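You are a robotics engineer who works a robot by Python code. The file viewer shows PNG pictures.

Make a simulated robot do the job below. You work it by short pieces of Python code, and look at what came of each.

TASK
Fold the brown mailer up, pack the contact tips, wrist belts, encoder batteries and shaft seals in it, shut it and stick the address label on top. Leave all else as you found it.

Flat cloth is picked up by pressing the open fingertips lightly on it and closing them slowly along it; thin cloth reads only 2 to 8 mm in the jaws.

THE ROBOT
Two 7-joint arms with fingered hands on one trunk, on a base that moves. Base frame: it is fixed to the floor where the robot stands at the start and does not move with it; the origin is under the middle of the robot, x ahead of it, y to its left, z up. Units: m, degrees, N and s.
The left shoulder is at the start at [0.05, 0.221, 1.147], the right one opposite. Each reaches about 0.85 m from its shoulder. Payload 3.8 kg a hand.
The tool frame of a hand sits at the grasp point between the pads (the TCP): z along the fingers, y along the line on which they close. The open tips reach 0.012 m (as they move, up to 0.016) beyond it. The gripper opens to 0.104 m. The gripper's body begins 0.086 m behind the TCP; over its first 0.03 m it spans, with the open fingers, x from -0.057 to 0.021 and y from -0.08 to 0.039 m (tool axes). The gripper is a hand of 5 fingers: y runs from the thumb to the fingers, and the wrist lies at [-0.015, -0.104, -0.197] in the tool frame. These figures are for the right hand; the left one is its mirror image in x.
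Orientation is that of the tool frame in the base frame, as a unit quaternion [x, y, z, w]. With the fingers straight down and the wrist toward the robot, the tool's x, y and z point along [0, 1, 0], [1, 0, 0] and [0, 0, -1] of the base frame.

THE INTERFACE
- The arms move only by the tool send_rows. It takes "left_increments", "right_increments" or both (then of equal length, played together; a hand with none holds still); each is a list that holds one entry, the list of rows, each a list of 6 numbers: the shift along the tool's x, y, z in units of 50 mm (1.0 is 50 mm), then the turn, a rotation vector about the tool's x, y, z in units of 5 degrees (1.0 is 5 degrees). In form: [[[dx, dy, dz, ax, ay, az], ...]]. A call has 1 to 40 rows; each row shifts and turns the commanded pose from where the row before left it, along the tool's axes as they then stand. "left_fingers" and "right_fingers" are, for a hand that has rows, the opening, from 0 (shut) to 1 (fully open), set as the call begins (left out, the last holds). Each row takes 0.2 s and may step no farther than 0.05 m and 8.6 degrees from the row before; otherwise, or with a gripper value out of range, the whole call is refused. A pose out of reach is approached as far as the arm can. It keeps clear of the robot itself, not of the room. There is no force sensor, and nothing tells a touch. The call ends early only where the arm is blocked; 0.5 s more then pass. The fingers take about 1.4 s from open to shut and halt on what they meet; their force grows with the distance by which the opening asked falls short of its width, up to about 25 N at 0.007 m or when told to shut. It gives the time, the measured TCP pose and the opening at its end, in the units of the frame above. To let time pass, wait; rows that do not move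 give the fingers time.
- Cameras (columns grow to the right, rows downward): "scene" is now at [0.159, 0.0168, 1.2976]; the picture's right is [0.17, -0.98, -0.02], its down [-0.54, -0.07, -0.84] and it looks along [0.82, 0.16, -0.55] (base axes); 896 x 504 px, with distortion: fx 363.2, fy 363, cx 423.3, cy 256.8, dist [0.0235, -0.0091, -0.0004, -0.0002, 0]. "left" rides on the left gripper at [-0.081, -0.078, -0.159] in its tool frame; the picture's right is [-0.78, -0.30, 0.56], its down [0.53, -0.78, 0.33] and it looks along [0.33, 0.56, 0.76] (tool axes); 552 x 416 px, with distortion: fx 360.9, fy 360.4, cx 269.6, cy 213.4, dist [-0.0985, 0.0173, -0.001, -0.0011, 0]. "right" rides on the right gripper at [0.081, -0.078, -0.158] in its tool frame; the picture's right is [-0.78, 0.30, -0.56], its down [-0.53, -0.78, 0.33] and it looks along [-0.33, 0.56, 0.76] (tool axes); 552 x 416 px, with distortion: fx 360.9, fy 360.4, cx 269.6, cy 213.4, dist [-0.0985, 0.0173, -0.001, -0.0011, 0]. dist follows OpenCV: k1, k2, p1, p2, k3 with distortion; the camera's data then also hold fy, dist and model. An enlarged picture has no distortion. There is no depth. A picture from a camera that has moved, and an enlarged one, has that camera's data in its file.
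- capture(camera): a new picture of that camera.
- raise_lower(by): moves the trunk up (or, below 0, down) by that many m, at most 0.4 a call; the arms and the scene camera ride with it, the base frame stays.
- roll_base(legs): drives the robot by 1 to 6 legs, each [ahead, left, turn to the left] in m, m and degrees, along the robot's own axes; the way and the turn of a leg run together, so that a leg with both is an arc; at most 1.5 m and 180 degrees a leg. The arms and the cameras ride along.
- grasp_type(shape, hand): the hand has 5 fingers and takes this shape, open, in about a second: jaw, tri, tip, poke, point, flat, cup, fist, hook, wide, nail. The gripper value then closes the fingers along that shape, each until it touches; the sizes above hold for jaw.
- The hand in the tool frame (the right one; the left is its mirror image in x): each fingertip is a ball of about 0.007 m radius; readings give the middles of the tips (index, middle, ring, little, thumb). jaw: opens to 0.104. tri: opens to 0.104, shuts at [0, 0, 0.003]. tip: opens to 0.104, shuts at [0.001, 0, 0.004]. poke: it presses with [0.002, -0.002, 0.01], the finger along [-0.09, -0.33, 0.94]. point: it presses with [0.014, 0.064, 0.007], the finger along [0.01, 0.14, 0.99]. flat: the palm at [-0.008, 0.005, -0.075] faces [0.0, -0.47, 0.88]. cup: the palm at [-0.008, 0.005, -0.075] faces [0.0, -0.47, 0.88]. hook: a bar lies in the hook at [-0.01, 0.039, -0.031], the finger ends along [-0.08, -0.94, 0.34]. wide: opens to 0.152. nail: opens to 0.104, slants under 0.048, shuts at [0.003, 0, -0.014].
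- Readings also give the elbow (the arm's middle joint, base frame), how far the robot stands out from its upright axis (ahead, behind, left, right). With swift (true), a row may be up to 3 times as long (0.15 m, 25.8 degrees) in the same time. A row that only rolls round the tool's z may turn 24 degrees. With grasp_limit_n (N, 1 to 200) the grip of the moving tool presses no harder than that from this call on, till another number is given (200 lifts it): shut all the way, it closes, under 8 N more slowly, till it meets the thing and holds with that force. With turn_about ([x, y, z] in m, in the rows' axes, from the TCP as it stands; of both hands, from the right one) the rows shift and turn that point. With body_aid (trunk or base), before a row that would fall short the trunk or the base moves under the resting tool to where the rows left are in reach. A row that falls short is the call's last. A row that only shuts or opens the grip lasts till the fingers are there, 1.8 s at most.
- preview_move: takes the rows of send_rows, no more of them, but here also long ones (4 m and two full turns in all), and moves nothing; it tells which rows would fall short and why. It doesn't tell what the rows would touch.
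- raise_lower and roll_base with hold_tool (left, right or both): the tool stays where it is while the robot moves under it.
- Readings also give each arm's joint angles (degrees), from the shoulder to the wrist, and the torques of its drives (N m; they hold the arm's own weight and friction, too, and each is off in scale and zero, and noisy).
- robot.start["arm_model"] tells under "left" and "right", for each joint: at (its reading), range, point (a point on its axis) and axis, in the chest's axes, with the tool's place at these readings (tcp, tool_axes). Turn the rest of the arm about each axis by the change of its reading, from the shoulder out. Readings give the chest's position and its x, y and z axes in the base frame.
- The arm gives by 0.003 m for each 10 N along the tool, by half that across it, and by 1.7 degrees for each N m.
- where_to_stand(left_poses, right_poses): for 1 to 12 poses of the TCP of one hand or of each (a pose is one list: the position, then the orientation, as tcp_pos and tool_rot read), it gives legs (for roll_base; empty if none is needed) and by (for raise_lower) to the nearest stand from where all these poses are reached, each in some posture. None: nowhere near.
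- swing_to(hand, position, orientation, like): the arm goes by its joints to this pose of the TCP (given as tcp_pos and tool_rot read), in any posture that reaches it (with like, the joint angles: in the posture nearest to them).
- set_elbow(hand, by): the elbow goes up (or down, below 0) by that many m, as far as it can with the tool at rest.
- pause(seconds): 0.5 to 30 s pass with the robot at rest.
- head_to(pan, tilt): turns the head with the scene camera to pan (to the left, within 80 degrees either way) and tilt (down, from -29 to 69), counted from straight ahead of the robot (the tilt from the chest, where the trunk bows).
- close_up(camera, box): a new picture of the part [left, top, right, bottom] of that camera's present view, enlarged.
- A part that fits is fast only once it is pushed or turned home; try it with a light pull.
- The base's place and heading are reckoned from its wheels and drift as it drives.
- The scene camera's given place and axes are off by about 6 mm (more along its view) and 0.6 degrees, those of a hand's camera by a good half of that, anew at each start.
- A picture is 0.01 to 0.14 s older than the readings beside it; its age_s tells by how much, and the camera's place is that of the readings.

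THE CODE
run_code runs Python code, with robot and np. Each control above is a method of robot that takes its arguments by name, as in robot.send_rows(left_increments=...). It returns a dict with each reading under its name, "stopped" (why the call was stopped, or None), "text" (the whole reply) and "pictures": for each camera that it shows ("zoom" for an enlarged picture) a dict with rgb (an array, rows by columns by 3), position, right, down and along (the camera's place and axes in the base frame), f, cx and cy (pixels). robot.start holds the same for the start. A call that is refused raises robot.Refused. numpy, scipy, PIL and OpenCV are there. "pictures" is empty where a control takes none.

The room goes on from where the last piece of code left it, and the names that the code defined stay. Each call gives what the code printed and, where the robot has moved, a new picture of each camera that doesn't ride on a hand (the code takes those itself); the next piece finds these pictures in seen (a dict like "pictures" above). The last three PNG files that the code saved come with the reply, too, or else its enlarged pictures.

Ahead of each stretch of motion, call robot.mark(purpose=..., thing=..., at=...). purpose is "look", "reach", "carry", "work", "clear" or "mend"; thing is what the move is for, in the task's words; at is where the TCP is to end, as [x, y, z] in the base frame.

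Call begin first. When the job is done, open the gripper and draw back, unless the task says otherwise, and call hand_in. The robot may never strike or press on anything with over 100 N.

Request:
begin()

```text
The code runs in /workdir/runs/start0.
clock: 0.0
left_tcp_pos: [0.5438, 0.184, 1.088]
left_tool_rot: [0.707, 0.707, 0.0, 0.0]
left_finger_gap: 0.1035
left_shape: jaw
left_fingertips: [[-0.0057, 0.0584, 0.0029], [0.0114, 0.0592, 0.003], [0.0284, 0.0603, -0.0001], [0.0426, 0.0563, -0.0189], [-0.0008, -0.0595, 0.0019]]
left_joint angles: [65.8, 26.1, -22.0, 108.1, 34.6, -115.2, 30.3]
left_joint torques: [12.77, 2.1, 4.11, 2.29, -0.31, 0.93, 0.07]
left_elbow: [0.2929, 0.3377, 1.0269]
right_tcp_pos: [0.4119, -0.2517, 1.1558]
right_tool_rot: [0.707, 0.707, 0.0, 0.0]
right_finger_gap: 0.1037
right_shape: jaw
right_fingertips: [[0.0067, 0.0586, 0.0035], [-0.0107, 0.0589, 0.0042], [-0.0275, 0.059, -0.0005], [-0.043, 0.0563, -0.0192], [-0.0005, -0.0591, 0.0018]]
right_joint angles: [11.5, 114.2, 30.1, 126.9, 102.9, -73.6, 48.0]
right_joint torques: [6.54, 7.73, 6.7, -3.04, -0.46, 0.63, 0.01]
right_elbow: [0.0659, -0.4821, 1.2789]
trunk travel left (down, up): [-0.225, 0.231]
robot x, y, heading: [0.0002, -0.0047, -0.2]
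stands out: [0.62, 0.316, 0.413, 0.56]
chest position: [0.0104, 0.0006, 1.1525]
chest axes: [[0.99, 0.0, -0.1411], [0.0, 1.0, 0.0], [0.1411, 0.0, 0.99]]
head pan, tilt: [9.9, 25.2]
at 0 s; pictures: scene
```

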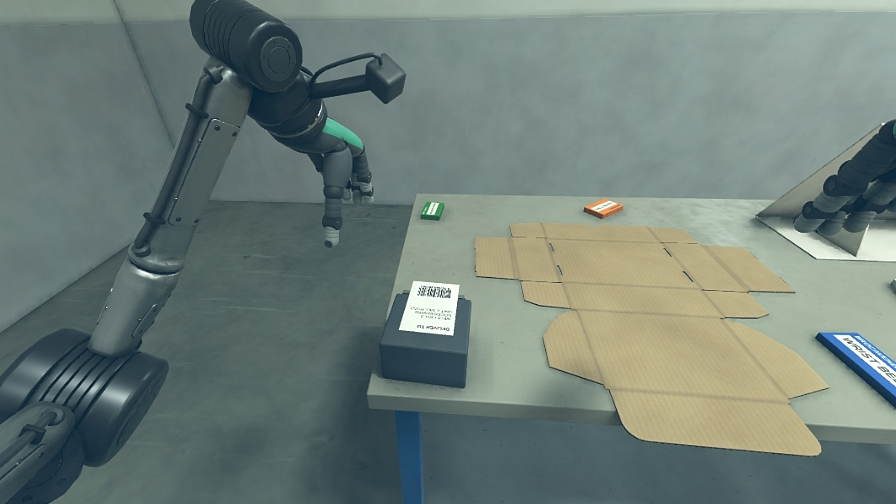

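```python
import numpy as np, cv2, os
from PIL import Image
print(robot.start.keys())
for k,v in robot.start.items():
    if k not in('pictures','text'): print(k, v)
p=robot.start['pictures']['scene']
print({k:(v if k!='rgb' else v.shape) for k,v in p.items()})
print(dir(robot))
r=robot.close_up(camera='scene',box=[460,200,860,480])
print({k:(v if k!='rgb' else v.shape) for k,v in r['pictures']['zoom'].items()})
```

```text
dict_keys(['stopped', 'text', 'clock', 'left_tcp_pos', 'left_tool_rot', 'left_finger_gap', 'left_shape', 'left_fingertips', 'left_joint angles', 'left_joint torques', 'left_elbow', 'right_tcp_pos', 'right_tool_rot', 'right_finger_gap', 'right_shape', 'right_fingertips', 'right_joint angles', 'right_joint torques', 'right_elbow', 'trunk travel left (down, up)', 'robot x, y, heading', 'stands out', 'chest position', 'chest axes', 'head pan, tilt', 'pictures', 'arm_model'])
stopped None
clock 0.0
left_tcp_pos [0.5438, 0.184, 1.088]
left_tool_rot [0.707, 0.707, 0.0, 0.0]
left_finger_gap 0.1035
left_shape jaw
left_fingertips [[-0.0057, 0.0584, 0.0029], [0.0114, 0.0592, 0.003], [0.0284, 0.0603, -0.0001], [0.0426, 0.0563, -0.0189], [-0.0008, -0.0595, 0.0019]]
left_joint angles [65.8, 26.1, -22.0, 108.1, 34.6, -115.2, 30.3]
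left_joint torques [12.77, 2.1, 4.11, 2.29, -0.31, 0.93, 0.07]
left_elbow [0.2929, 0.3377, 1.0269]
right_tcp_pos [0.4119, -0.2517, 1.1558]
right_tool_rot [0.707, 0.707, 0.0, 0.0]
right_finger_gap 0.1037
right_shape jaw
right_fingertips [[0.0067, 0.0586, 0.0035], [-0.0107, 0.0589, 0.0042], [-0.0275, 0.059, -0.0005], [-0.043, 0.0563, -0.0192], [-0.0005, -0.0591, 0.0018]]
right_joint angles [11.5, 114.2, 30.1, 126.9, 102.9, -73.6, 48.0]
right_joint torques [6.54, 7.73, 6.7, -3.04, -0.46, 0.63, 0.01]
right_elbow [0.0659, -0.4821, 1.2789]
trunk travel left (down, up) [-0.225, 0.231]
robot x, y, heading [0.0002, -0.0047, -0.2]
stands out [0.62, 0.316, 0.413, 0.56]
chest position [0.0104, 0.0006, 1.1525]
chest axes [[0.99, 0.0, -0.1411], [0.0, 1.0, 0.0], [0.1411, 0.0, 0.99]]
head pan, tilt [9.9, 25.2]
arm_model {'left': {'at': [65.81, 26.13, -22.04, 108.06, 34.65, -115.17, 30.31], 'range': [[-66.0, 170.0], [-23.0, 147.0], [-147.0, 147.0], [2.0, 144.0], [-164.0, 164.0], [-115.0, 115.0], [-172.0, 172.0]], 'point': [[0.0397, 0.1521, 0.0002], [0.0397, 0.2211, 0.0002], [0.1115, 0.2597, -0.032], [0.2946, 0.3398, -0.0841], [0.3487, 0.3011, 0.0022], [0.4045, 0.1993, 0.1926], [0.4435, 0.1993, 0.1538]], 'axis': [[0.0, -1.0, 0.0], [0.4095, 0.0, 0.9123], [-0.8191, -0.4404, 0.3677], [0.2188, -0.8322, -0.5094], [-0.2502, 0.4568, -0.8537], [-0.3562, -0.8633, -0.3575], [-0.7084, 0.0, 0.7058]], 'slides': [False, False, False, False, False, False, False], 'tcp': [0.5358, 0.1842, 0.0121], 'tool_axes': [[0.0, 1.0, 0.0], [0.99, 0.0, 0.141], [0.141, 0.0, -0.99]]}, 'right': {'at': [11.47, 114.19, 30.14, 126.88, 102.88, -73.58, 47.97], 'range': [[-66.0, 170.0], [-23.0, 147.0], [-147.0, 147.0], [2.0, 144.0], [-164.0, 164.0], [-115.0, 115.0], [-172.0, 172.0]], 'point': [[0.0397, -0.152, 0.0002], [0.0397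, -0.2211, 0.0002], [0.0326, -0.301, 0.0354], [0.0382, -0.4814, 0.1359], [0.1184, -0.4246, 0.1832], [0.2642, -0.2657, 0.2403], [0.3032, -0.2658, 0.2015]], 'axis': [[0.0, -1.0, 0.0], [-0.98, 0.0, -0.1991], [-0.0816, -0.9122, 0.4015], [-0.6492, 0.3543, 0.6731], [0.6539, 0.7121, 0.2558], [0.5235, -0.6699, 0.5265], [0.7088, -0.0005, -0.7054]], 'slides': [False, False, False, False, False, False, False], 'tcp': [0.3955, -0.2508, 0.0598], 'tool_axes': [[0.0007, 1.0, -0.0001], [0.9899, -0.0007, 0.1415], [0.1415, -0.0002, -0.9899]]}}
{'position': array([0.159 , 0.0168, 1.2976]), 'right': array([ 0.171 , -0.985 , -0.0244]), 'down': array([-0.5431, -0.0736, -0.8364]), 'along': array([ 0.8221,  0.1563, -0.5475]), 'f': 363.2, 'cx': 423.3, 'cy': 256.8, 'fy': 363.0, 'dist': array([ 0.0235, -0.0091, -0.0004, -0.0002,  0.    ]), 'model': 'radial', 'age_s': 0.052, 'rgb': (504, 896, 3)}
['Refused', '__class__', '__delattr__', '__dict__', '__dir__', '__doc__', '__eq__', '__firstlineno__', '__format__', '__ge__', '__getattr__', '__getattribute__', '__getstate__', '__gt__', '__hash__', '__init__', '__init_subclass__', '__le__', '__lt__', '__module__', '__ne__', '__new__', '__reduce__', '__reduce_ex__', '__repr__', '__setattr__', '__sizeof__', '__static_attributes__', '__str__', '__subclasshook__', '__weakref__', '_answer', '_n', 'start']
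{'position': array([0.159 , 0.0168, 1.2976]), 'right': array([ 0.171 , -0.985 , -0.0244]), 'down': array([-0.5431, -0.0736, -0.8364]), 'along': array([ 0.8221,  0.1563, -0.5475]), 'f': 659.2, 'cx': 40.0, 'cy': 102.9, 'age_s': 0.052, 'rgb': (506, 896, 3)}
at 0 s; pictures: 002_zoom.png
```

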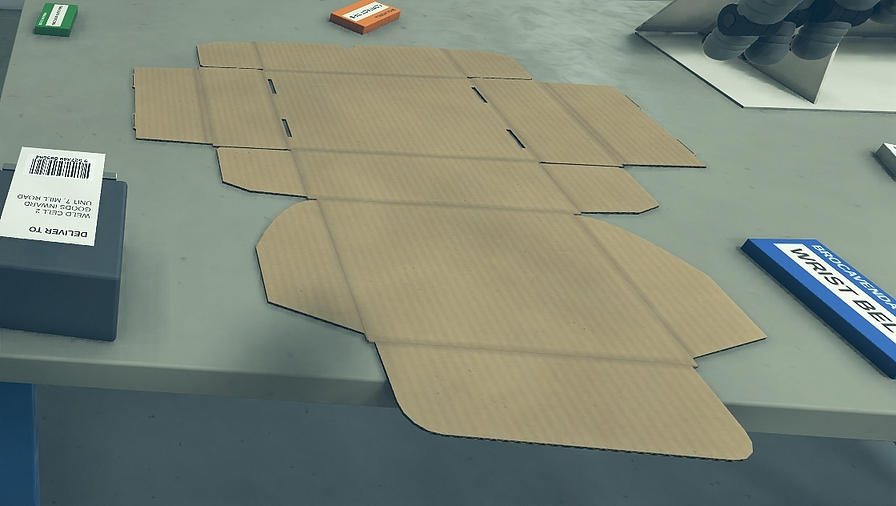

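```python
S0=robot.start['pictures']['scene']
robot.mark(purpose='look',thing='table with the mailer and the goods',at=[0.4119,-0.2517,1.1558])
r=robot.head_to(pan=-22,tilt=32)
print(r['text'])
S1=r['pictures'].get('scene')
L0=robot.capture(camera='left')['pictures']['left']
R0=robot.capture(camera='right')['pictures']['right']
Image.fromarray(L0['rgb']).save('l.png');Image.fromarray(R0['rgb']).save('r.png')
```

```text
clock: 1.4
left_tcp_pos: [0.5437, 0.184, 1.0881]
left_tool_rot: [0.707, 0.707, 0.0, 0.0]
left_finger_gap: 0.1035
left_shape: jaw
left_fingertips: [[-0.0057, 0.0584, 0.0029], [0.0114, 0.0592, 0.003], [0.0284, 0.0603, -0.0001], [0.0426, 0.0563, -0.0189], [-0.0008, -0.0595, 0.0019]]
left_joint angles: [65.8, 26.1, -22.0, 108.1, 34.6, -115.2, 30.3]
left_joint torques: [12.69, 2.33, 3.64, 2.6, -0.36, 0.97, 0.16]
left_elbow: [0.2929, 0.3377, 1.0269]
right_tcp_pos: [0.4118, -0.2517, 1.1558]
right_tool_rot: [0.707, 0.707, 0.0, 0.0]
right_finger_gap: 0.1037
right_shape: jaw
right_fingertips: [[0.0067, 0.0586, 0.0035], [-0.0107, 0.0589, 0.0042], [-0.0275, 0.059, -0.0005], [-0.043, 0.0563, -0.0192], [-0.0005, -0.0591, 0.0018]]
right_joint angles: [11.5, 114.2, 30.1, 126.9, 102.9, -73.6, 48.0]
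right_joint torques: [6.49, 7.76, 6.41, -2.98, -0.46, 0.62, -0.01]
right_elbow: [0.0659, -0.4821, 1.2789]
trunk travel left (down, up): [-0.225, 0.231]
robot x, y, heading: [0.0002, -0.0047, -0.2]
stands out: [0.619, 0.316, 0.413, 0.56]
chest position: [0.0104, 0.0006, 1.1525]
chest axes: [[0.99, 0.0, -0.141], [0.0, 1.0, 0.0], [0.141, 0.0, 0.99]]
head pan, tilt: [-21.9, 32.0]
at 1 s; pictures: scene, l.png, r.png
```

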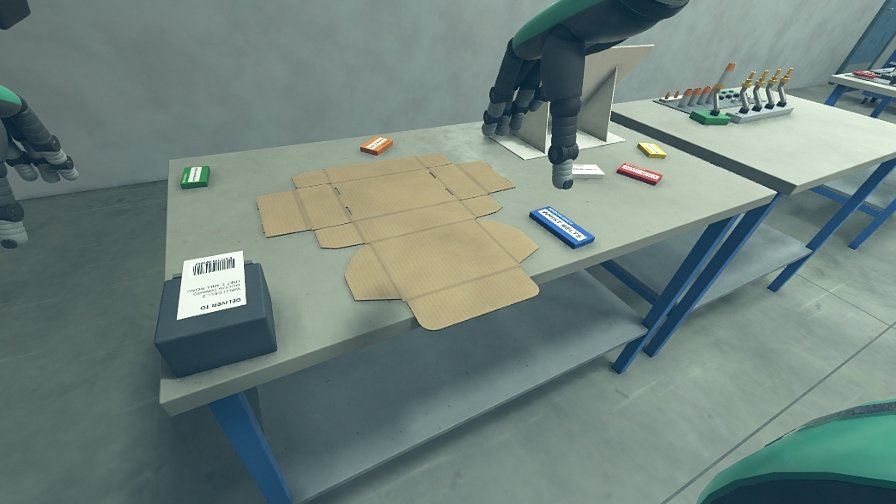

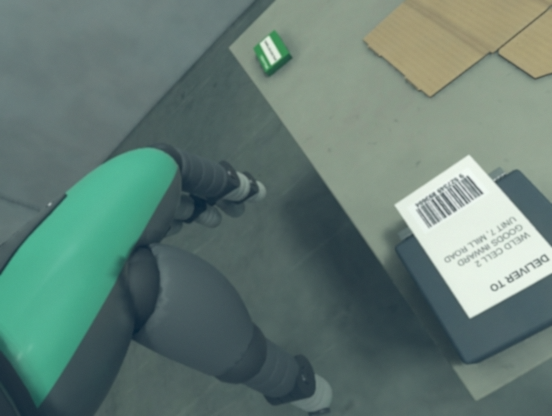

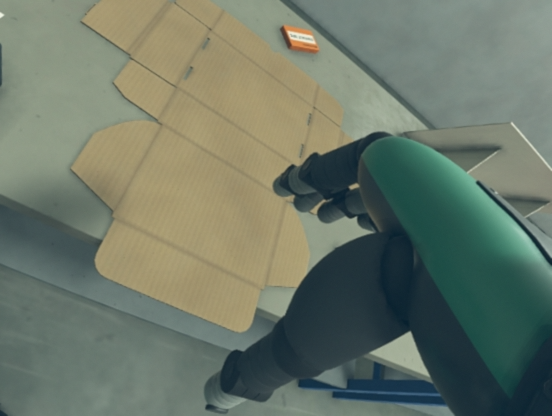

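```python
S1=seen['scene']
def zoom(cam,box,name=None):
    z=robot.close_up(camera=cam,box=list(box))['pictures']['zoom']
    if name: Image.fromarray(z['rgb']).save(name)
    return z
Z1=zoom('scene',[555,130,685,200],'a.png')
Z2=zoom('scene',[335,120,425,170],'b.png')
Z3=zoom('scene',[160,150,240,200],'c.png')
```

```text
at 1 s; pictures: a.png, b.png, c.png
```

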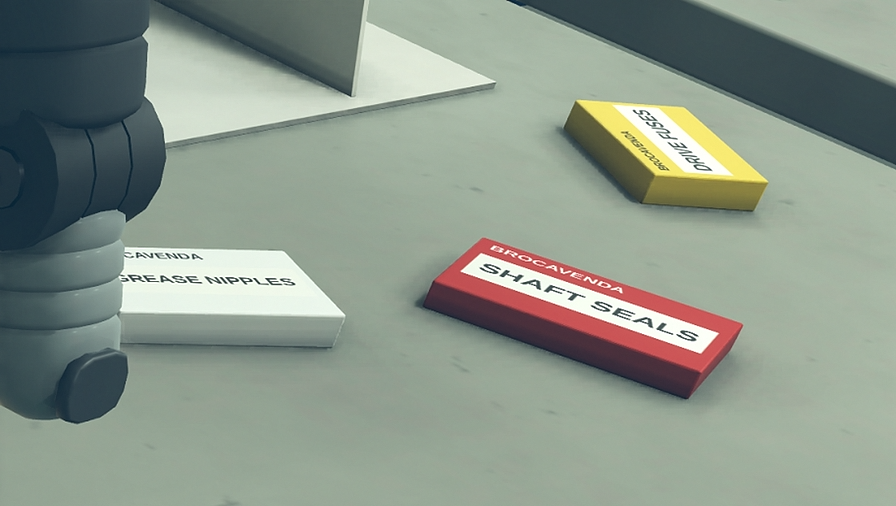

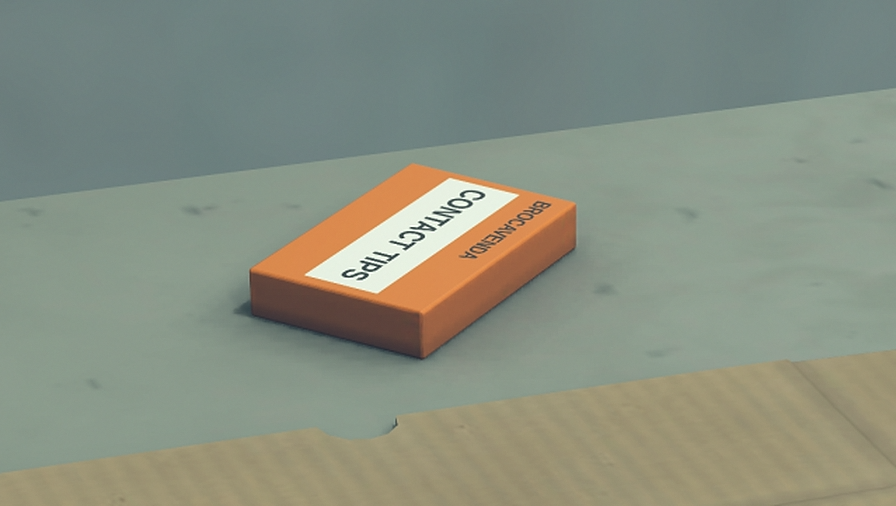

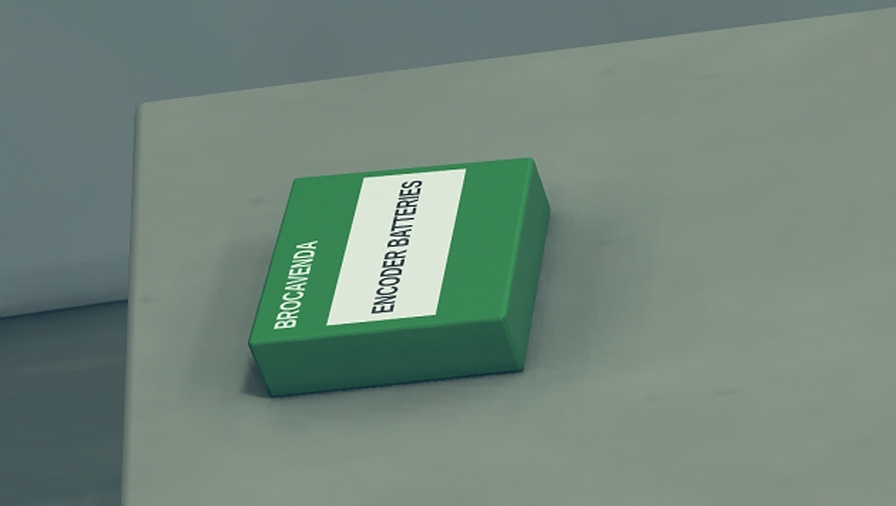

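```python
Z4=zoom('scene',[470,25,700,175],'a.png')
Z5=zoom('scene',[130,235,310,385],'b.png')
Z6=zoom('scene',[240,140,560,340],'c.png')
```

```text
at 1 s; pictures: a.png, b.png, c.png
```

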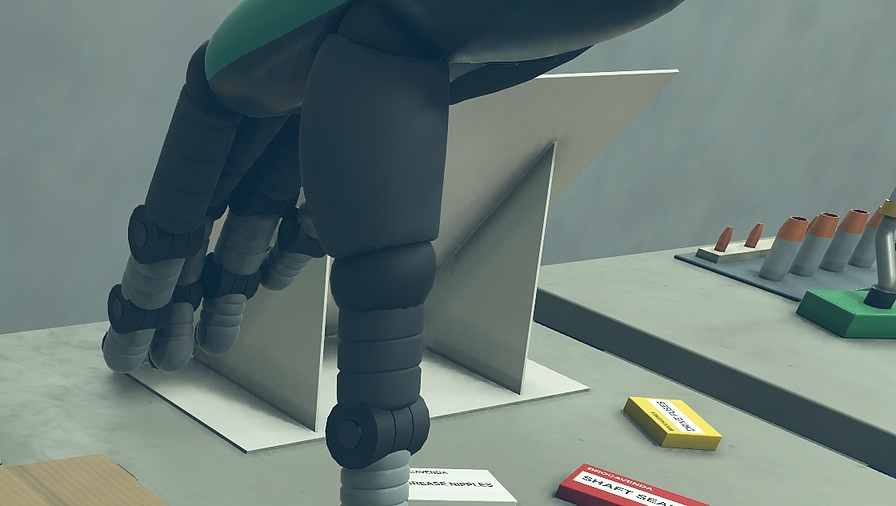

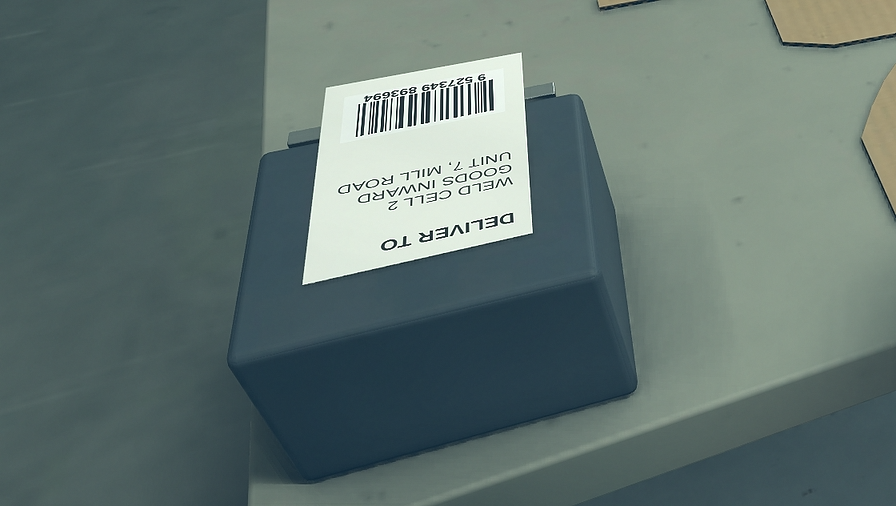

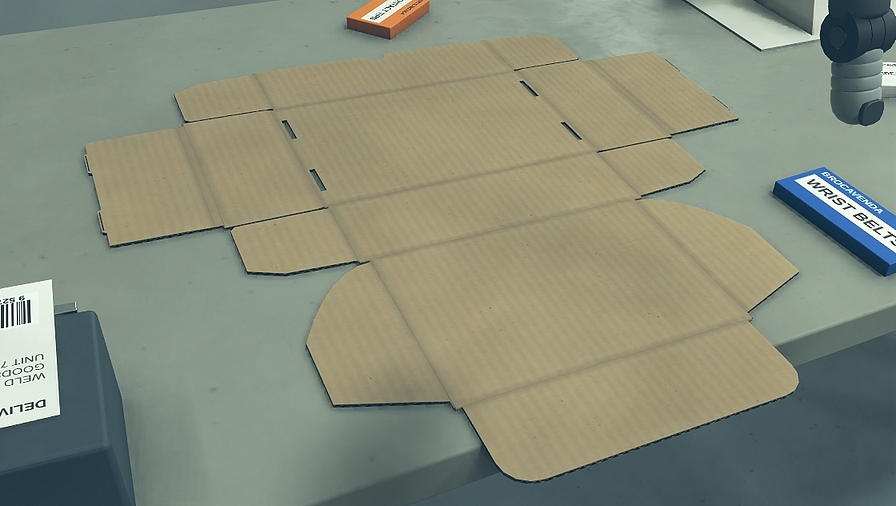

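```python
from scipy.spatial.transform import Rotation as Rot
def Kof(p): return np.array([[p['f'],0,p['cx']],[0,p.get('fy',p['f']),p['cy']],[0,0,1.]])
def Rof(p):
    M=np.array([p['right'],p['down'],p['along']]).T
    u,s,vt=np.linalg.svd(M); return u@vt
def ray(p,uv):
    uv=np.array(uv,float).reshape(-1,1,2)
    n=cv2.undistortPoints(uv,Kof(p),np.array(p.get('dist',np.zeros(5)),float)).reshape(-1,2)
    d=np.c_[n,np.ones(len(n))]@Rof(p).T
    return d/np.linalg.norm(d,axis=1,keepdims=True)
def onz(p,uv,z):
    d=ray(p,uv); o=np.array(p['position']); t=(z-o[2])/d[:,2]
    r=o+d*t[:,None]
    return r[0] if len(r)==1 else r
def proj(p,X):
    X=np.array(X,float).reshape(-1,3); c=(X-np.array(p['position']))@Rof(p)
    uv,_=cv2.projectPoints(c,np.zeros(3),np.zeros(3),Kof(p),np.array(p.get('dist',np.zeros(5)),float))
    uv=uv.reshape(-1,2)
    return uv[0] if len(uv)==1 else uv
def tri(*obs):
    A=np.zeros((3,3));b=np.zeros(3);rs=[]
    for p,uv in obs:
        d=ray(p,uv)[0];o=np.array(p['position']);M=np.eye(3)-np.outer(d,d);A+=M;b+=M@o;rs.append((o,d))
    X=np.linalg.solve(A,b)
    return X,[round(float(np.linalg.norm(np.cross(X-o,d))),4) for o,d in rs]
def ortho(p,z,xr,yr,res=0.001):
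    xs=np.arange(xr[1],xr[0],-res);ys=np.arange(yr[1],yr[0],-res)
    Y,X=np.meshgrid(ys,xs)
    P=np.stack([X.ravel(),Y.ravel(),np.full(X.size,z)],1)
    c=(P-np.array(p['position']))@Rof(p)
    x=c[:,0]/c[:,2];y=c[:,1]/c[:,2];k=np.array(p.get('dist',np.zeros(5)));r2=x*x+y*y
    f=1+k[0]*r2+k[1]*r2*r2+k[4]*r2**3
    xd=x*f+2*k[2]*x*y+k[3]*(r2+2*x*x);yd=y*f+k[2]*(r2+2*y*y)+2*k[3]*x*y
    u=p['f']*xd+p['cx'];v=p.get('fy',p['f'])*yd+p['cy']
    bad=(c[:,2]<=0)|(r2>3);u[bad]=-9;v[bad]=-9
    return cv2.remap(p['rgb'],u.reshape(X.shape).astype('f4'),v.reshape(X.shape).astype('f4'),cv2.INTER_CUBIC)
ZR=zoom('right',[50,0,370,340],'a.png')
ZL=zoom('left',[210,0,552,200],'b.png')
print(ZR['rgb'].shape,ZL['rgb'].shape)
for p in (S1,R0,L0): print(p['position'],p['along'])
```

```text
(417, 552, 3) (417, 552, 3)
[ 0.1492 -0.0353  1.2875] [ 0.7038 -0.3166 -0.6359]
[ 0.3338 -0.1696  1.3128] [ 0.5562 -0.3346 -0.7607]
[0.466  0.1043 1.2475] [ 0.5557  0.3342 -0.7612]
at 1 s; pictures: a.png, b.png
```

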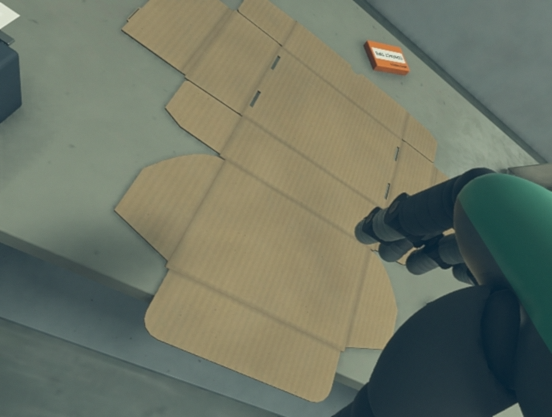

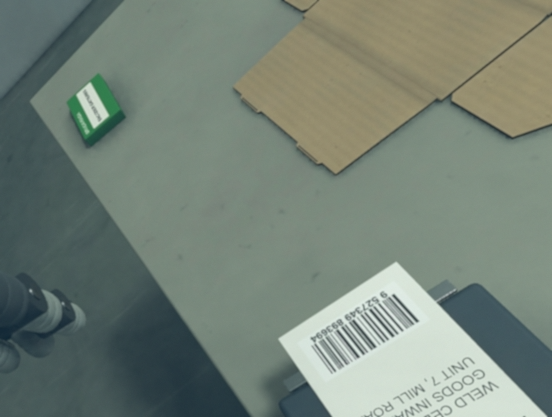

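```python
print(tri((Z6,(108,246)),(ZL,(335,174))))
print(tri((Z6,(85,144)),(ZL,(234,87)),(ZR,(152,0))))
print(tri((Z6,(108,246)),(ZL,(335,174)),(ZR,(123,29))))
print(tri((Z6,(333,405)),(ZR,(114,209))))
print(tri((Z6,(247,273)),(ZR,(165,107)),(ZL,(513,137))))
print(tri((Z6,(456,408)),(ZR,(167,267))))
print(tri((Z3,(139,103)),(ZL,(31,100))))
print('label',tri((Z5,(522,53)),(ZL,(397,262))),tri((Z5,(326,87)),(ZL,(279,339))))
print('label',tri((Z5,(533,234)),(L0,(552,285))),tri((Z5,(302,285)),(L0,(470,318))))
```

```text
(array([0.7532745 , 0.01792219, 0.86847332]), [0.0036, 0.0036])
(array([0.83547623, 0.03027896, 0.90087299]), [0.0147, 0.024, 0.0294])
(array([0.74360503, 0.02025119, 0.87861781]), [0.0062, 0.0031, 0.0035])
(array([ 0.53514939, -0.09819694,  0.88348709]), [0.0026, 0.0026])
(array([ 0.68545492, -0.06883529,  0.87712217]), [0.0057, 0.0041, 0.0017])
(array([ 0.51329222, -0.16922544,  0.87760119]), [0.0016, 0.0016])
(array([1.1572346 , 0.21935507, 0.86066711]), [0.0086, 0.0086])
label (array([0.62204858, 0.04110551, 0.94267495]), [0.0038, 0.0038]) (array([0.61697294, 0.11512228, 0.94716332]), [0.0049, 0.0049])
label (array([0.50331381, 0.04620524, 0.94582566]), [0.0115, 0.0115]) (array([0.50514317, 0.11233987, 0.94867366]), [0.0039, 0.0039])
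at 1 s; pictures: none, as the robot has not moved
```

```python
def grid(im,xr,yr,res,step=0.05):
    im=im.copy()
    for x in np.arange(np.ceil(xr[0]/step)*step,xr[1],step):
        r=int(round((xr[1]-x)/res)); cv2.line(im,(0,r),(12,r),(255,0,0),1); cv2.putText(im,'%.2f'%x,(14,r+4),0,0.35,(255,255,0),1)
        for y in np.arange(np.ceil(yr[0]/step)*step,yr[1],step):
            c=int(round((yr[1]-y)/res)); cv2.circle(im,(c,r),1,(255,0,0),-1)
    for y in np.arange(np.ceil(yr[0]/step)*step,yr[1],step):
        c=int(round((yr[1]-y)/res)); cv2.putText(im,'%.2f'%y,(c-14,10),0,0.33,(255,255,0),1)
    return im
xr=(0.35,1.3);yr=(-1.15,0.3)
Image.fromarray(grid(ortho(S1,0.875,xr,yr,0.00125),xr,yr,0.00125,0.1)).save('a.png')
xr=(0.4,1.05);yr=(-0.6,0.1)
Image.fromarray(grid(ortho(Z6,0.877,xr,yr,0.0007),xr,yr,0.0007)).save('b.png')
Image.fromarray(grid(ortho(R0,0.877,xr,yr,0.0007),xr,yr,0.0007)).save('c.png')
```

```text
at 1 s; pictures: a.png, b.png, c.png
```

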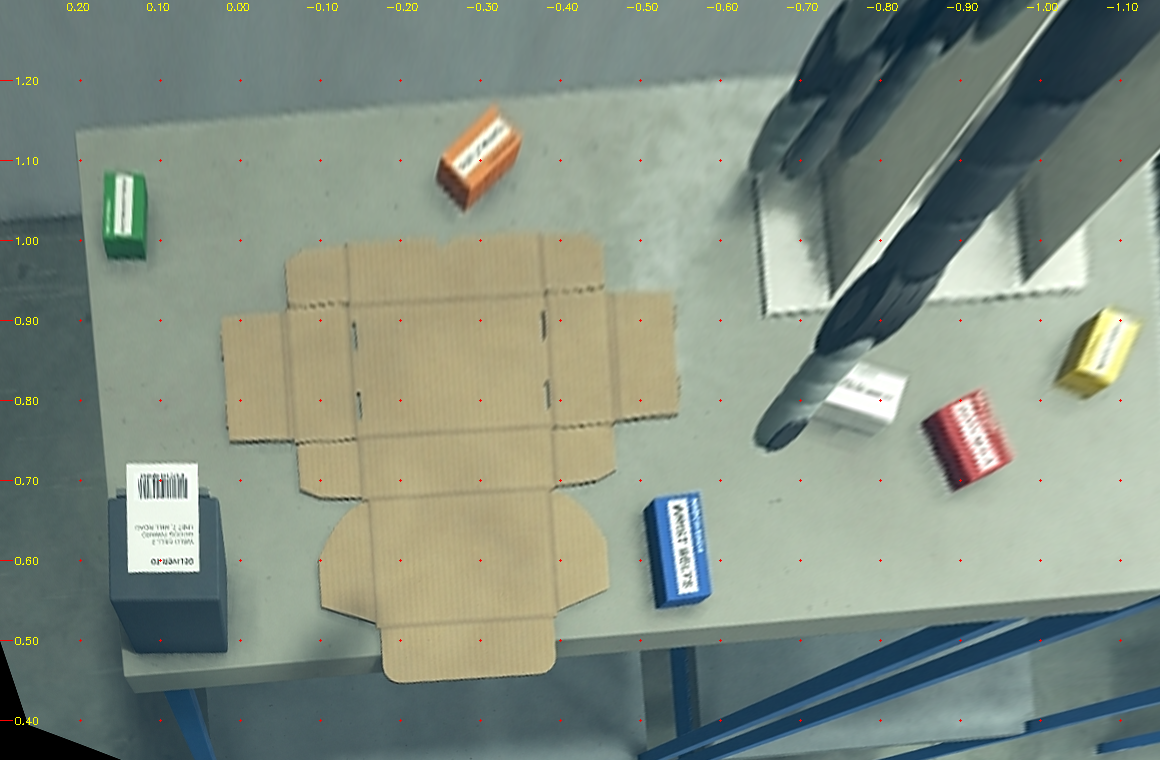

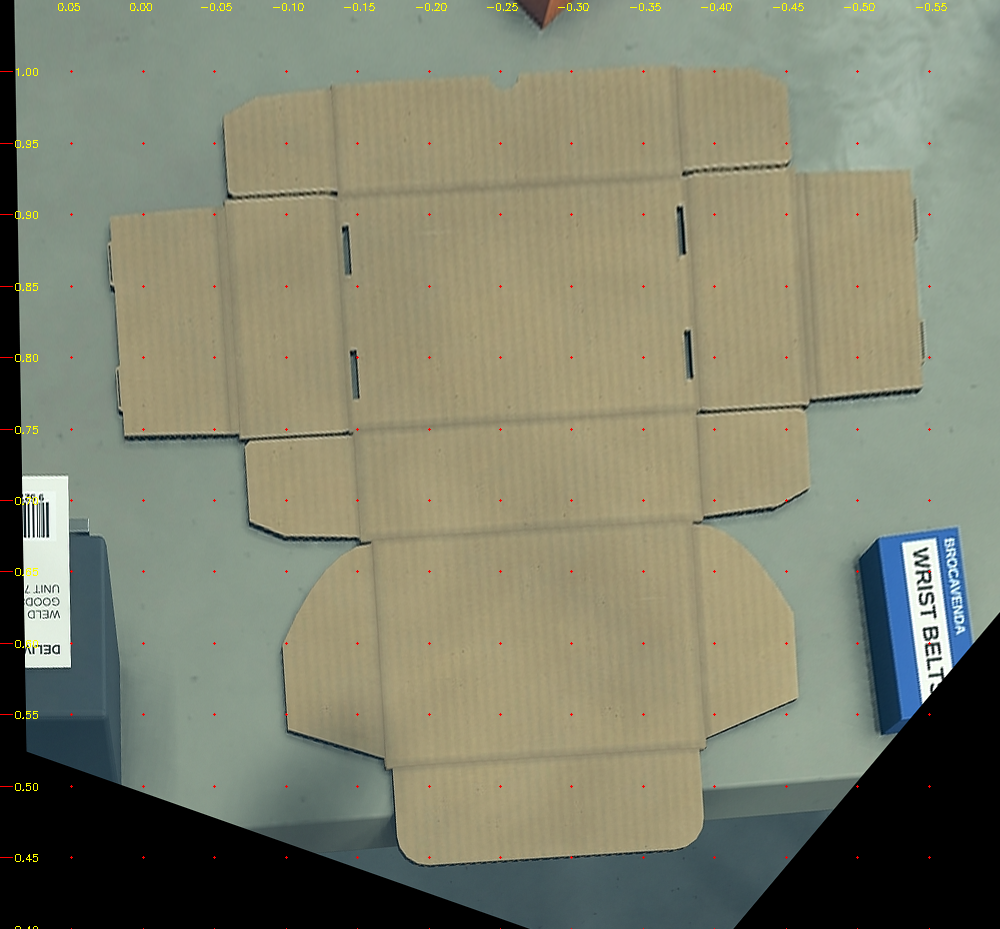

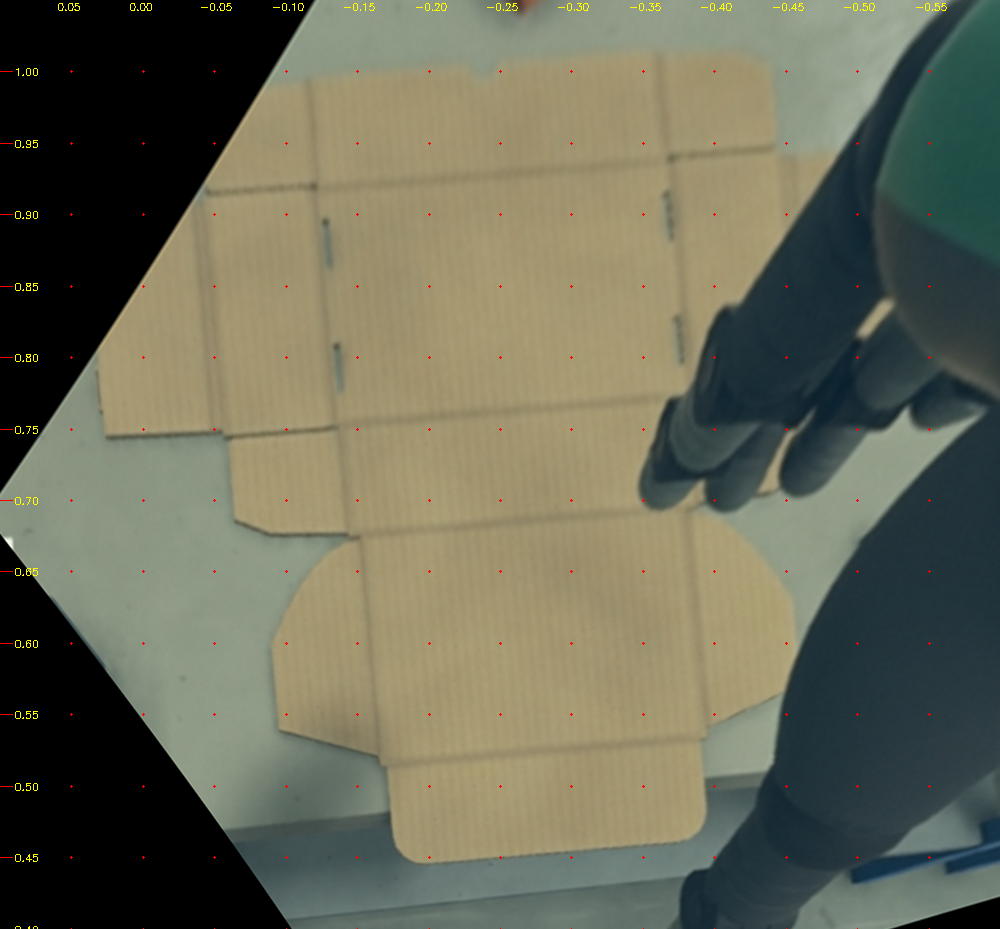

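```python
print('wall',onz(S0,(300,203),0),onz(S0,(205,201),0),onz(S0,(20,325),0),onz(S0,(110,262),0),onz(S1,(120,183),0))
print('stand plate',onz(Z4,(247,451),0.875),onz(Z4,(589,388),0.875),onz(Z4,(127,374),0.875))
print('rib foot',onz(Z4,(316,430),0.878),onz(Z4,(521,394),0.878))
# rib top is above the rib foot
f=onz(Z4,(521,394),0.878)
for h in (0.15,0.18,0.2,0.22): print(h,proj(Z4,f+[0,0,h]))
for z in (1.08,1.1,1.12,1.14): print(z,onz(Z4,(678,70),z),onz(R0,(511,123),z))
print('legs',onz(S1,(620,372),0),onz(S1,(650,355),0))
for z in (0.15,0.2,0.25): print(z,onz(S1,(648,330),z),onz(S1,(300,500),z))
q=[0.7071,0.7071,0,0]
for x in (0.7,0.8,0.9,1.0):
    r=robot.where_to_stand(right_poses=[[x,-0.25,0.89]+q]); print(x,r['text'][:300])
```

```text
wall [2.79451969 1.57864516 0.        ] [2.72790142 2.43182042 0.        ] [1.18468686 2.3576001  0.        ] [1.76909958 2.41099311 0.        ] [2.92133289 0.96663328 0.        ]
stand plate [ 0.90597019 -0.65709669  0.875     ] [ 0.93720649 -1.05483495  0.875     ] [ 1.07498492 -0.6425402   0.875     ]
rib foot [ 0.92004241 -0.73404671  0.878     ] [ 0.93674387 -0.97119853  0.878     ]
0.15 [588.42998311 217.66254071]
0.18 [603.46502605 178.34410771]
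0.2 [613.81233256 151.28466537]
0.22 [624.43067417 123.51643387]
1.08 [ 1.21821266 -1.35350102  1.08      ] [ 1.14086626 -0.78660022  1.08      ]
1.1 [ 1.1151753 -1.2264455  1.1      ] [ 1.07153067 -0.73359333  1.1       ]
1.12 [ 1.01213793 -1.09938998  1.12      ] [ 1.00219508 -0.68058644  1.12      ]
1.14 [ 0.90910057 -0.97233446  1.14      ] [ 0.93285949 -0.62757954  1.14      ]
legs [ 0.62434914 -1.17540062  0.        ] [ 0.6452314  -1.36676573  0.        ]
0.15 [ 0.68261106 -1.30587046  0.15      ] [0.56481686 0.08838174 0.15      ]
0.2 [ 0.65916442 -1.25002121  0.2       ] [0.54654799 0.08294518 0.2       ]
0.25 [ 0.63571778 -1.19417196  0.25      ] [0.52827911 0.07750862 0.25      ]
0.7 legs: [[0.075, 0.0, 0.0]]
by: 0.0
0.8 legs: [[0.15, 0.0, 0.0]]
by: 0.0
0.9 legs: [[0.15, 0.0, 0.0], [0.0, 0.0, 15.0]]
by: -0.2
1.0 legs: [[0.225, -0.375, 0.0], [0.0, 0.0, 60.0]]
by: 0.0
at 1 s; pictures: scene
```

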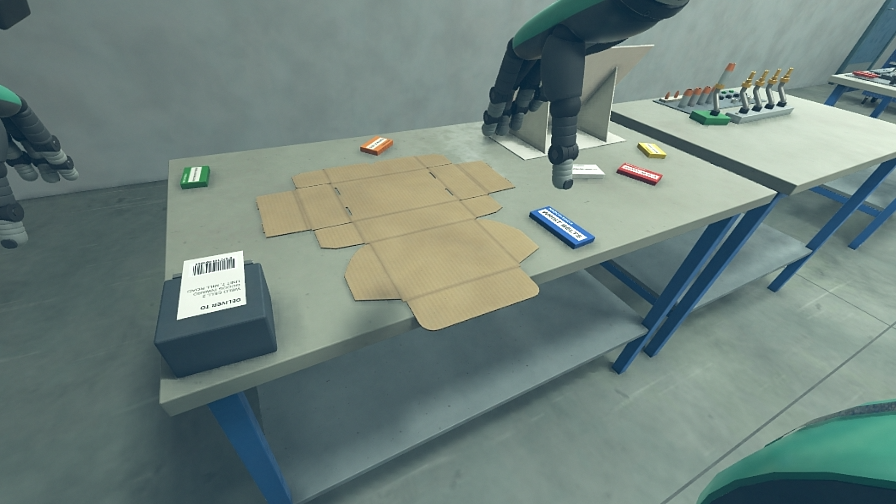

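```python
from scipy.optimize import least_squares
AM=robot.start['arm_model']
def fk_chest(h,q,full=False):
    m=AM[h];R=np.eye(3);t=np.zeros(3);pts=[]
    for i in range(7):
        a=np.array(m['axis'][i]);a=a/np.linalg.norm(a);p=np.array(m['point'][i])
        pts.append(R@p+t)
        Ri=Rot.from_rotvec(a*np.radians(q[i]-m['at'][i])).as_matrix()
        t=R@(p-Ri@p)+t;R=R@Ri
    P=R@np.array(m['tcp'])+t;T=R@np.array(m['tool_axes']).T
    return (P,T,np.array(pts)) if full else (P,T)
def chest(st): return np.array(st['chest position']),np.array(st['chest axes']).T
def ik(h,P,T,q0,ch,wq=0.002):
    c,C=ch;Pc=C.T@(np.array(P)-c);Tc=C.T@T
    rg=np.array(AM[h]['range']);q0=np.clip(q0,rg[:,0]+.1,rg[:,1]-.1)
    def f(q):
        p,t=fk_chest(h,q)
        return np.r_[(p-Pc)*100,Rot.from_matrix(t@Tc.T).as_rotvec()*20,(q-q0)*wq]
    s=least_squares(f,q0,bounds=(rg[:,0],rg[:,1]),xtol=1e-5)
    p,t,pts=fk_chest(h,s.x,True)
    return s.x,np.linalg.norm(p-Pc),np.degrees(Rot.from_matrix(t@Tc.T).magnitude()),pts@C.T+c
DOWN=np.array([[0,1,0],[1,0,0],[0,0,-1.]]).T
def Rz(a): return Rot.from_euler('z',a,degrees=True).as_matrix()
def Rx(a): return Rot.from_euler('x',a,degrees=True).as_matrix()
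def Ry(a): return Rot.from_euler('y',a,degrees=True).as_matrix()
def ori(yaw,pitch=0,roll=0):
    # yaw of the thumb->fingers line; pitch>0 swings the fingertips forward; roll>0 swings them to the left
    return Rz(yaw)@Ry(-pitch)@Rx(roll)@DOWN
def quat(T): return list(Rot.from_matrix(T).as_quat())
print(np.round(ori(0,30),2),np.round(ori(0,0,30),2))
ZB=zoom('scene',[515,195,610,255],'a.png')
def boxfit(p,top,bot,z0):
    best=None
    B=onz(p,bot[1],z0)
    hs=np.arange(0.005,0.04,0.0005)
    e=[np.linalg.norm(proj(p,B+[0,0,h])-np.array(top[bot[0]])) for h in hs]
    h=hs[int(np.argmin(e))]
    C=onz(p,top,z0+h)
    print('h',round(h,4),'ctr',C.mean(0).round(4),'sides',[round(float(np.linalg.norm(C[i]-C[(i+1)%4])),4) for i in range(4)],'ang',[round(float(np.degrees(np.arctan2(*(C[(i+1)%4]-C[i])[1::-1]))),1) for i in range(4)])
    return C
print('seals');boxfit(Z1,[(483,237),(744,324),(701,374),(432,282)],(2,(688,399)),0.875)
print('tips');boxfit(Z2,[(413,163),(576,203),(423,313),(250,268)],(2,(423,359)),0.875)
print('batt');boxfit(Z3,[(295,178),(533,157),(503,319),(248,343)],(2,(523,371)),0.875)
```

```text
[[ 0.    0.87  0.5 ]
 [ 1.    0.    0.  ]
 [ 0.    0.5  -0.87]] [[ 0.    1.    0.  ]
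 [ 0.87  0.    0.5 ]
 [ 0.5   0.   -0.87]]
seals
h 0.01 ctr [ 0.739  -0.8952  0.885 ] sides [0.0957, 0.0563, 0.0957, 0.0571] ang [-154.8, 116.7, 25.7, -63.4]
tips
h 0.013 ctr [ 1.0823 -0.2937  0.888 ] sides [0.053, 0.0863, 0.0536, 0.0862] ang [-137.4, 134.3, 42.6, -46.2]
batt
h 0.0125 ctr [1.0136 0.1398 0.8875] sides [0.0483, 0.0794, 0.0481, 0.0789] ang [-92.8, 178.1, 86.5, -1.9]
at 1 s; pictures: a.png
```

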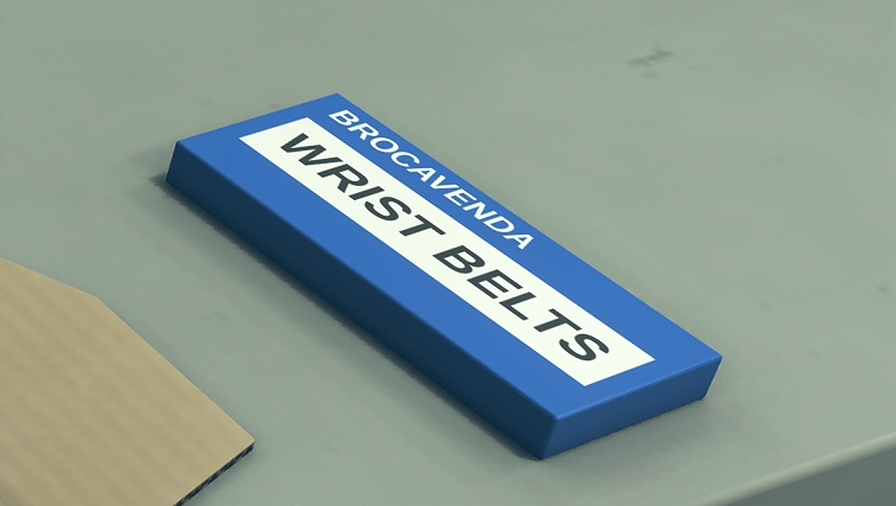

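```python
print('belts');boxfit(ZB,[(338,93),(722,356),(555,419),(177,142)],(2,(542,460)),0.875)
ST=robot.start
ch=chest(ST)
def chest_at(x,y,hd,ch0=ch):
    return Rz(hd)@ch0[0]+[x,y,0],Rz(hd)@ch0[1]
for stand in [(0.17,-0.72,4.8),(0.17,-0.8,15),(0.15,-0.75,4.8)]:
    c=chest_at(*stand)
    for h,P,yaw in (('right',(0.739,-0.895,0.886),116),('right',(0.739,-0.895,0.886),-64),('left',(0.6,-0.545,0.886),-85)):
        q,e,ea,pts=ik(h,P,ori(yaw),ST[h+'_joint angles'],c)
        print(stand,h,yaw,q.round(0),round(e,4),round(ea,1),'elbow',pts[3].round(2))
zoom('right',[180,320,300,416],'a.png');zoom('right',[255,140,385,235],'b.png');zoom('scene',[535,140,595,200],'c.png')
```

```text
belts
h 0.0115 ctr [ 0.6029 -0.5383  0.8865] sides [0.1244, 0.0548, 0.1243, 0.0552] ang [-172.9, 97.7, 7.2, -82.2]
(0.17, -0.72, 4.8) right 116 [ -66.  146.   45.   60.  159.  -76. -109.] 0.0 0.0 elbow [ 0.5  -1.06  1.2 ]
(0.17, -0.72, 4.8) right -64 [-64. 147.  56.  95.  74. -88. 130.] 0.0 0.0 elbow [ 0.5  -1.05  1.21]
(0.17, -0.72, 4.8) left -85 [  34.   26.  -14.  108.   71. -104.  -51.] 0.0 0.0 elbow [ 0.33 -0.36  0.92]
(0.17, -0.8, 15) right 116 [-66. 132.  54.  75. 147. -68. -95.] 0.0 0.0 elbow [ 0.53 -1.14  1.19]
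(0.17, -0.8, 15) right -64 [-59. 147.  50.  98.  81. -89. 140.] 0.0 0.0 elbow [ 0.55 -1.07  1.23]
(0.17, -0.8, 15) left -85 [  43.   22.  -18.   93.   71. -108.  -63.] 0.0 0.0 elbow [ 0.31 -0.43  0.94]
(0.15, -0.75, 4.8) right 116 [ -66.  147.   47.   62.  158.  -71. -107.] 0.0105 3.3 elbow [ 0.48 -1.08  1.2 ]
(0.15, -0.75, 4.8) right -64 [-66. 147.  60.  93.  72. -87. 129.] 0.0134 4.2 elbow [ 0.48 -1.08  1.2 ]
(0.15, -0.75, 4.8) left -85 [  36.   26.  -12.  102.   71. -105.  -56.] 0.0 0.0 elbow [ 0.32 -0.39  0.93]
at 1 s; pictures: a.png, b.png, c.png
```

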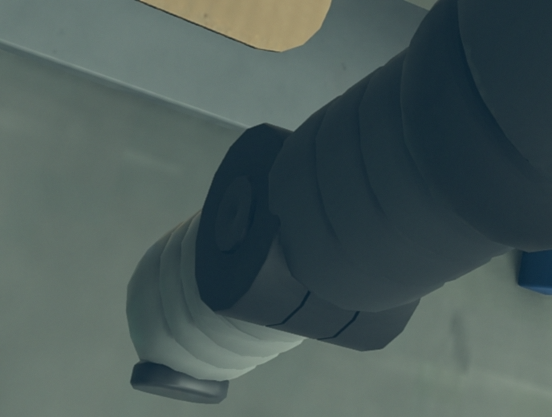

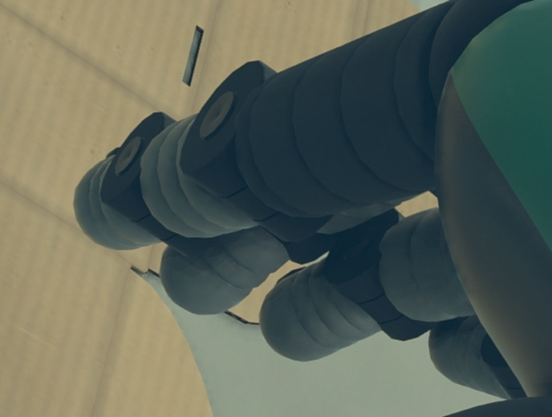

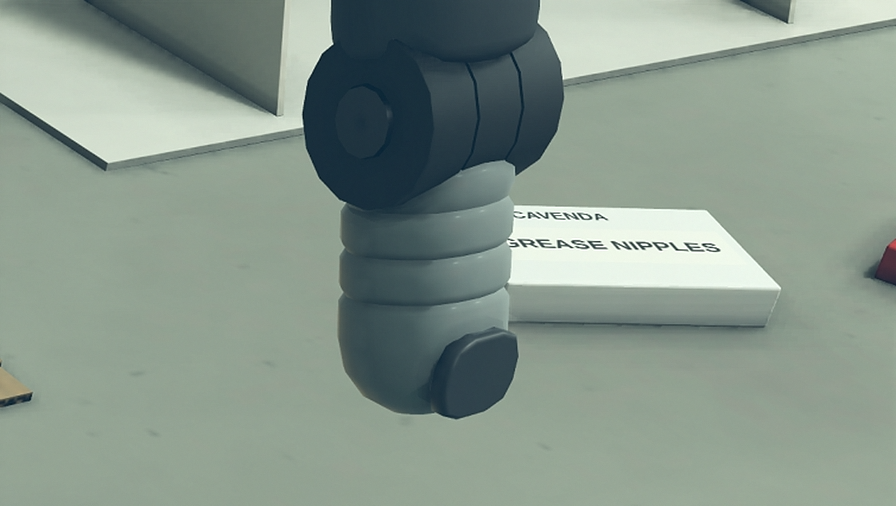

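```python
from scipy.spatial.transform import Slerp
CMD={}
def meas(h,st=None):
    st=st or ST
    return np.array(st[h+'_tcp_pos']),Rot.from_quat(st[h+'_tool_rot']).as_matrix()
def sync(hs=('left','right')):
    for h in hs: CMD[h]=meas(h)
def tips(h,st=None):
    st=st or ST;P,T=meas(h,st);return P+np.array(st[h+'_fingertips'])@T.T
def show(hs=('left','right')):
    if ST.get('stopped'): print('STOPPED',ST['stopped'])
    for h in hs:
        P,T=meas(h);e=P-CMD[h][0];ea=np.degrees(Rot.from_matrix(T@CMD[h][1].T).magnitude())
        print(h,P.round(4),'err mm',(e*1000).round(1),'%.1fdeg'%ea,'gap',ST[h+'_finger_gap'],'q',np.round(ST[h+'_joint angles']).astype(int),'elb',np.round(ST[h+'_elbow'],2))
def upd(r):
    global ST
    ST={**ST,**{k:v for k,v in r.items() if k!='pictures'}}
    return r
def path(h,wps,start=None):
    # wps: (P,T,step_m[,step_deg]) ; returns list of poses, one a row
    P0,T0=start or CMD[h];out=[]
    for w in wps:
        P=P0 if w[0] is None else np.array(w[0],float);T=T0 if w[1] is None else w[1]
        sm=w[2] if len(w)>2 else 0.04; sd=w[3] if len(w)>3 else 7.5
        rv=Rot.from_matrix(T0.T@T).as_rotvec()
        n=max(1,int(np.ceil(max(np.linalg.norm(P-P0)/sm,np.degrees(np.linalg.norm(rv))/sd)-1e-6)))
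        for i in range(1,n+1):
            s=i/n;out.append((P0+(P-P0)*s,T0@Rot.from_rotvec(rv*s).as_matrix()))
        P0,T0=P,T
    return out
def rows_of(h,poses):
    P0,T0=CMD[h];rows=[]
    for P,T in poses:
        rows.append([float(v) for v in np.r_[T0.T@(P-P0)/0.05,np.degrees(Rot.from_matrix(T0.T@T).as_rotvec())/5]]);P0,T0=P,T
    return rows
def play(left=None,right=None,lf=None,rf=None,preview=False,quiet=False,**kw):
    d={h:list(p) for h,p in (('left',left),('right',right)) if p is not None}
    n=max(len(p) for p in d.values())
    for h in d: d[h]=d[h]+[d[h][-1] if d[h] else CMD[h]]*(n-len(d[h]))
    if preview:
        r=robot.preview_move(**{h+'_increments':[rows_of(h,d[h][:40])] for h in d});print(r['text'][:900]);return r
    for a in range(0,n,40):
        args={h+'_increments':[rows_of(h,d[h][a:a+40])] for h in d}
        if a==0:
            if lf is not None: args['left_fingers']=lf
            if rf is not None: args['right_fingers']=rf
        r=upd(robot.send_rows(**args,**kw))
        for h in d: CMD[h]=d[h][a:a+40][-1]
        if r['stopped']:
            print('STOPPED:',r['stopped']);print(r['text'][:600]);show(d.keys());sync(d.keys());return r
    if not quiet: show(d.keys())
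    return r
def cap(cam,name=None):
    p=robot.capture(camera=cam)['pictures'][cam]
    if name: Image.fromarray(p['rgb']).save(name)
    return p
robot.mark(purpose='reach',thing='wrist belts and shaft seals',at=[0.69,-0.49,1.088])
upd(robot.roll_base(legs=[[0.13,-0.72,4.8]]))
r=upd(robot.head_to(pan=0,tilt=38));sync();print(r['text'])
```

```text
clock: 6.9
left_tcp_pos: [0.6825, -0.4825, 1.0879]
left_tool_rot: [0.678, 0.735, 0.0, -0.001]
left_finger_gap: 0.1035
left_shape: jaw
left_fingertips: [[-0.0057, 0.0584, 0.0029], [0.0114, 0.0592, 0.003], [0.0284, 0.0603, -0.0001], [0.0426, 0.0563, -0.0189], [-0.0008, -0.0595, 0.0019]]
left_joint angles: [65.8, 26.1, -22.0, 108.1, 34.7, -115.2, 30.3]
left_joint torques: [12.88, 2.03, 4.08, 2.72, -0.38, 0.98, 0.19]
left_elbow: [0.419, -0.3453, 1.0289]
right_tcp_pos: [0.5875, -0.9268, 1.1548]
right_tool_rot: [0.678, 0.735, 0.0, 0.0]
right_finger_gap: 0.1037
right_shape: jaw
right_fingertips: [[0.0067, 0.0586, 0.0035], [-0.0107, 0.0589, 0.0042], [-0.0275, 0.059, -0.0005], [-0.043, 0.0563, -0.0192], [-0.0005, -0.0591, 0.0018]]
right_joint angles: [11.5, 114.2, 30.1, 126.9, 102.9, -73.6, 48.0]
right_joint torques: [6.68, 7.51, 6.68, -2.93, -0.48, 0.65, -0.02]
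right_elbow: [0.2611, -1.1847, 1.2825]
trunk travel left (down, up): [-0.225, 0.231]
robot x, y, heading: [0.1548, -0.7107, 4.7]
stands out: [0.619, 0.336, 0.413, 0.56]
chest position: [0.1673, -0.7084, 1.152]
chest axes: [[0.9868, 0.0793, -0.141], [-0.0801, 0.9968, 0.0], [0.1406, 0.0113, 0.99]]
head pan, tilt: [0.0, 37.9]
at 7 s; pictures: scene
```

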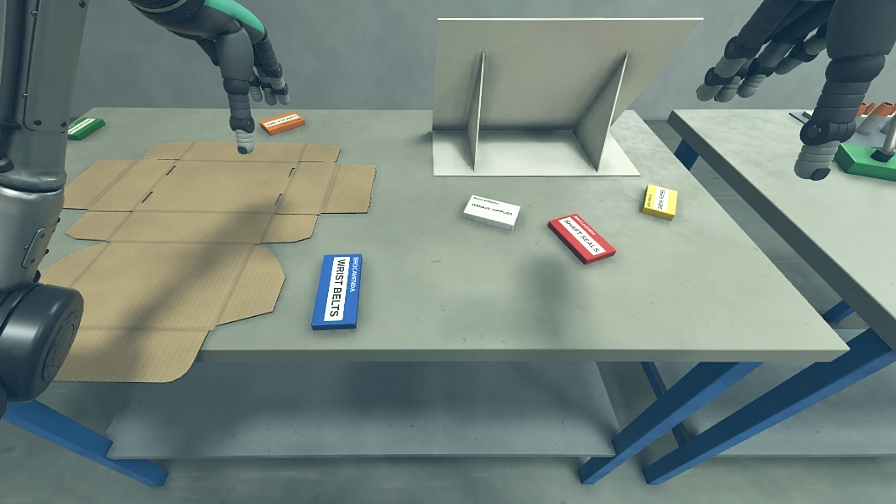

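```python
S2=seen['scene']
L2=cap('left','l.png');R2=cap('right','r.png')
ZA=zoom('scene',[440,170,700,280],'a.png')
```

```text
at 7 s; pictures: l.png, r.png, a.png
```

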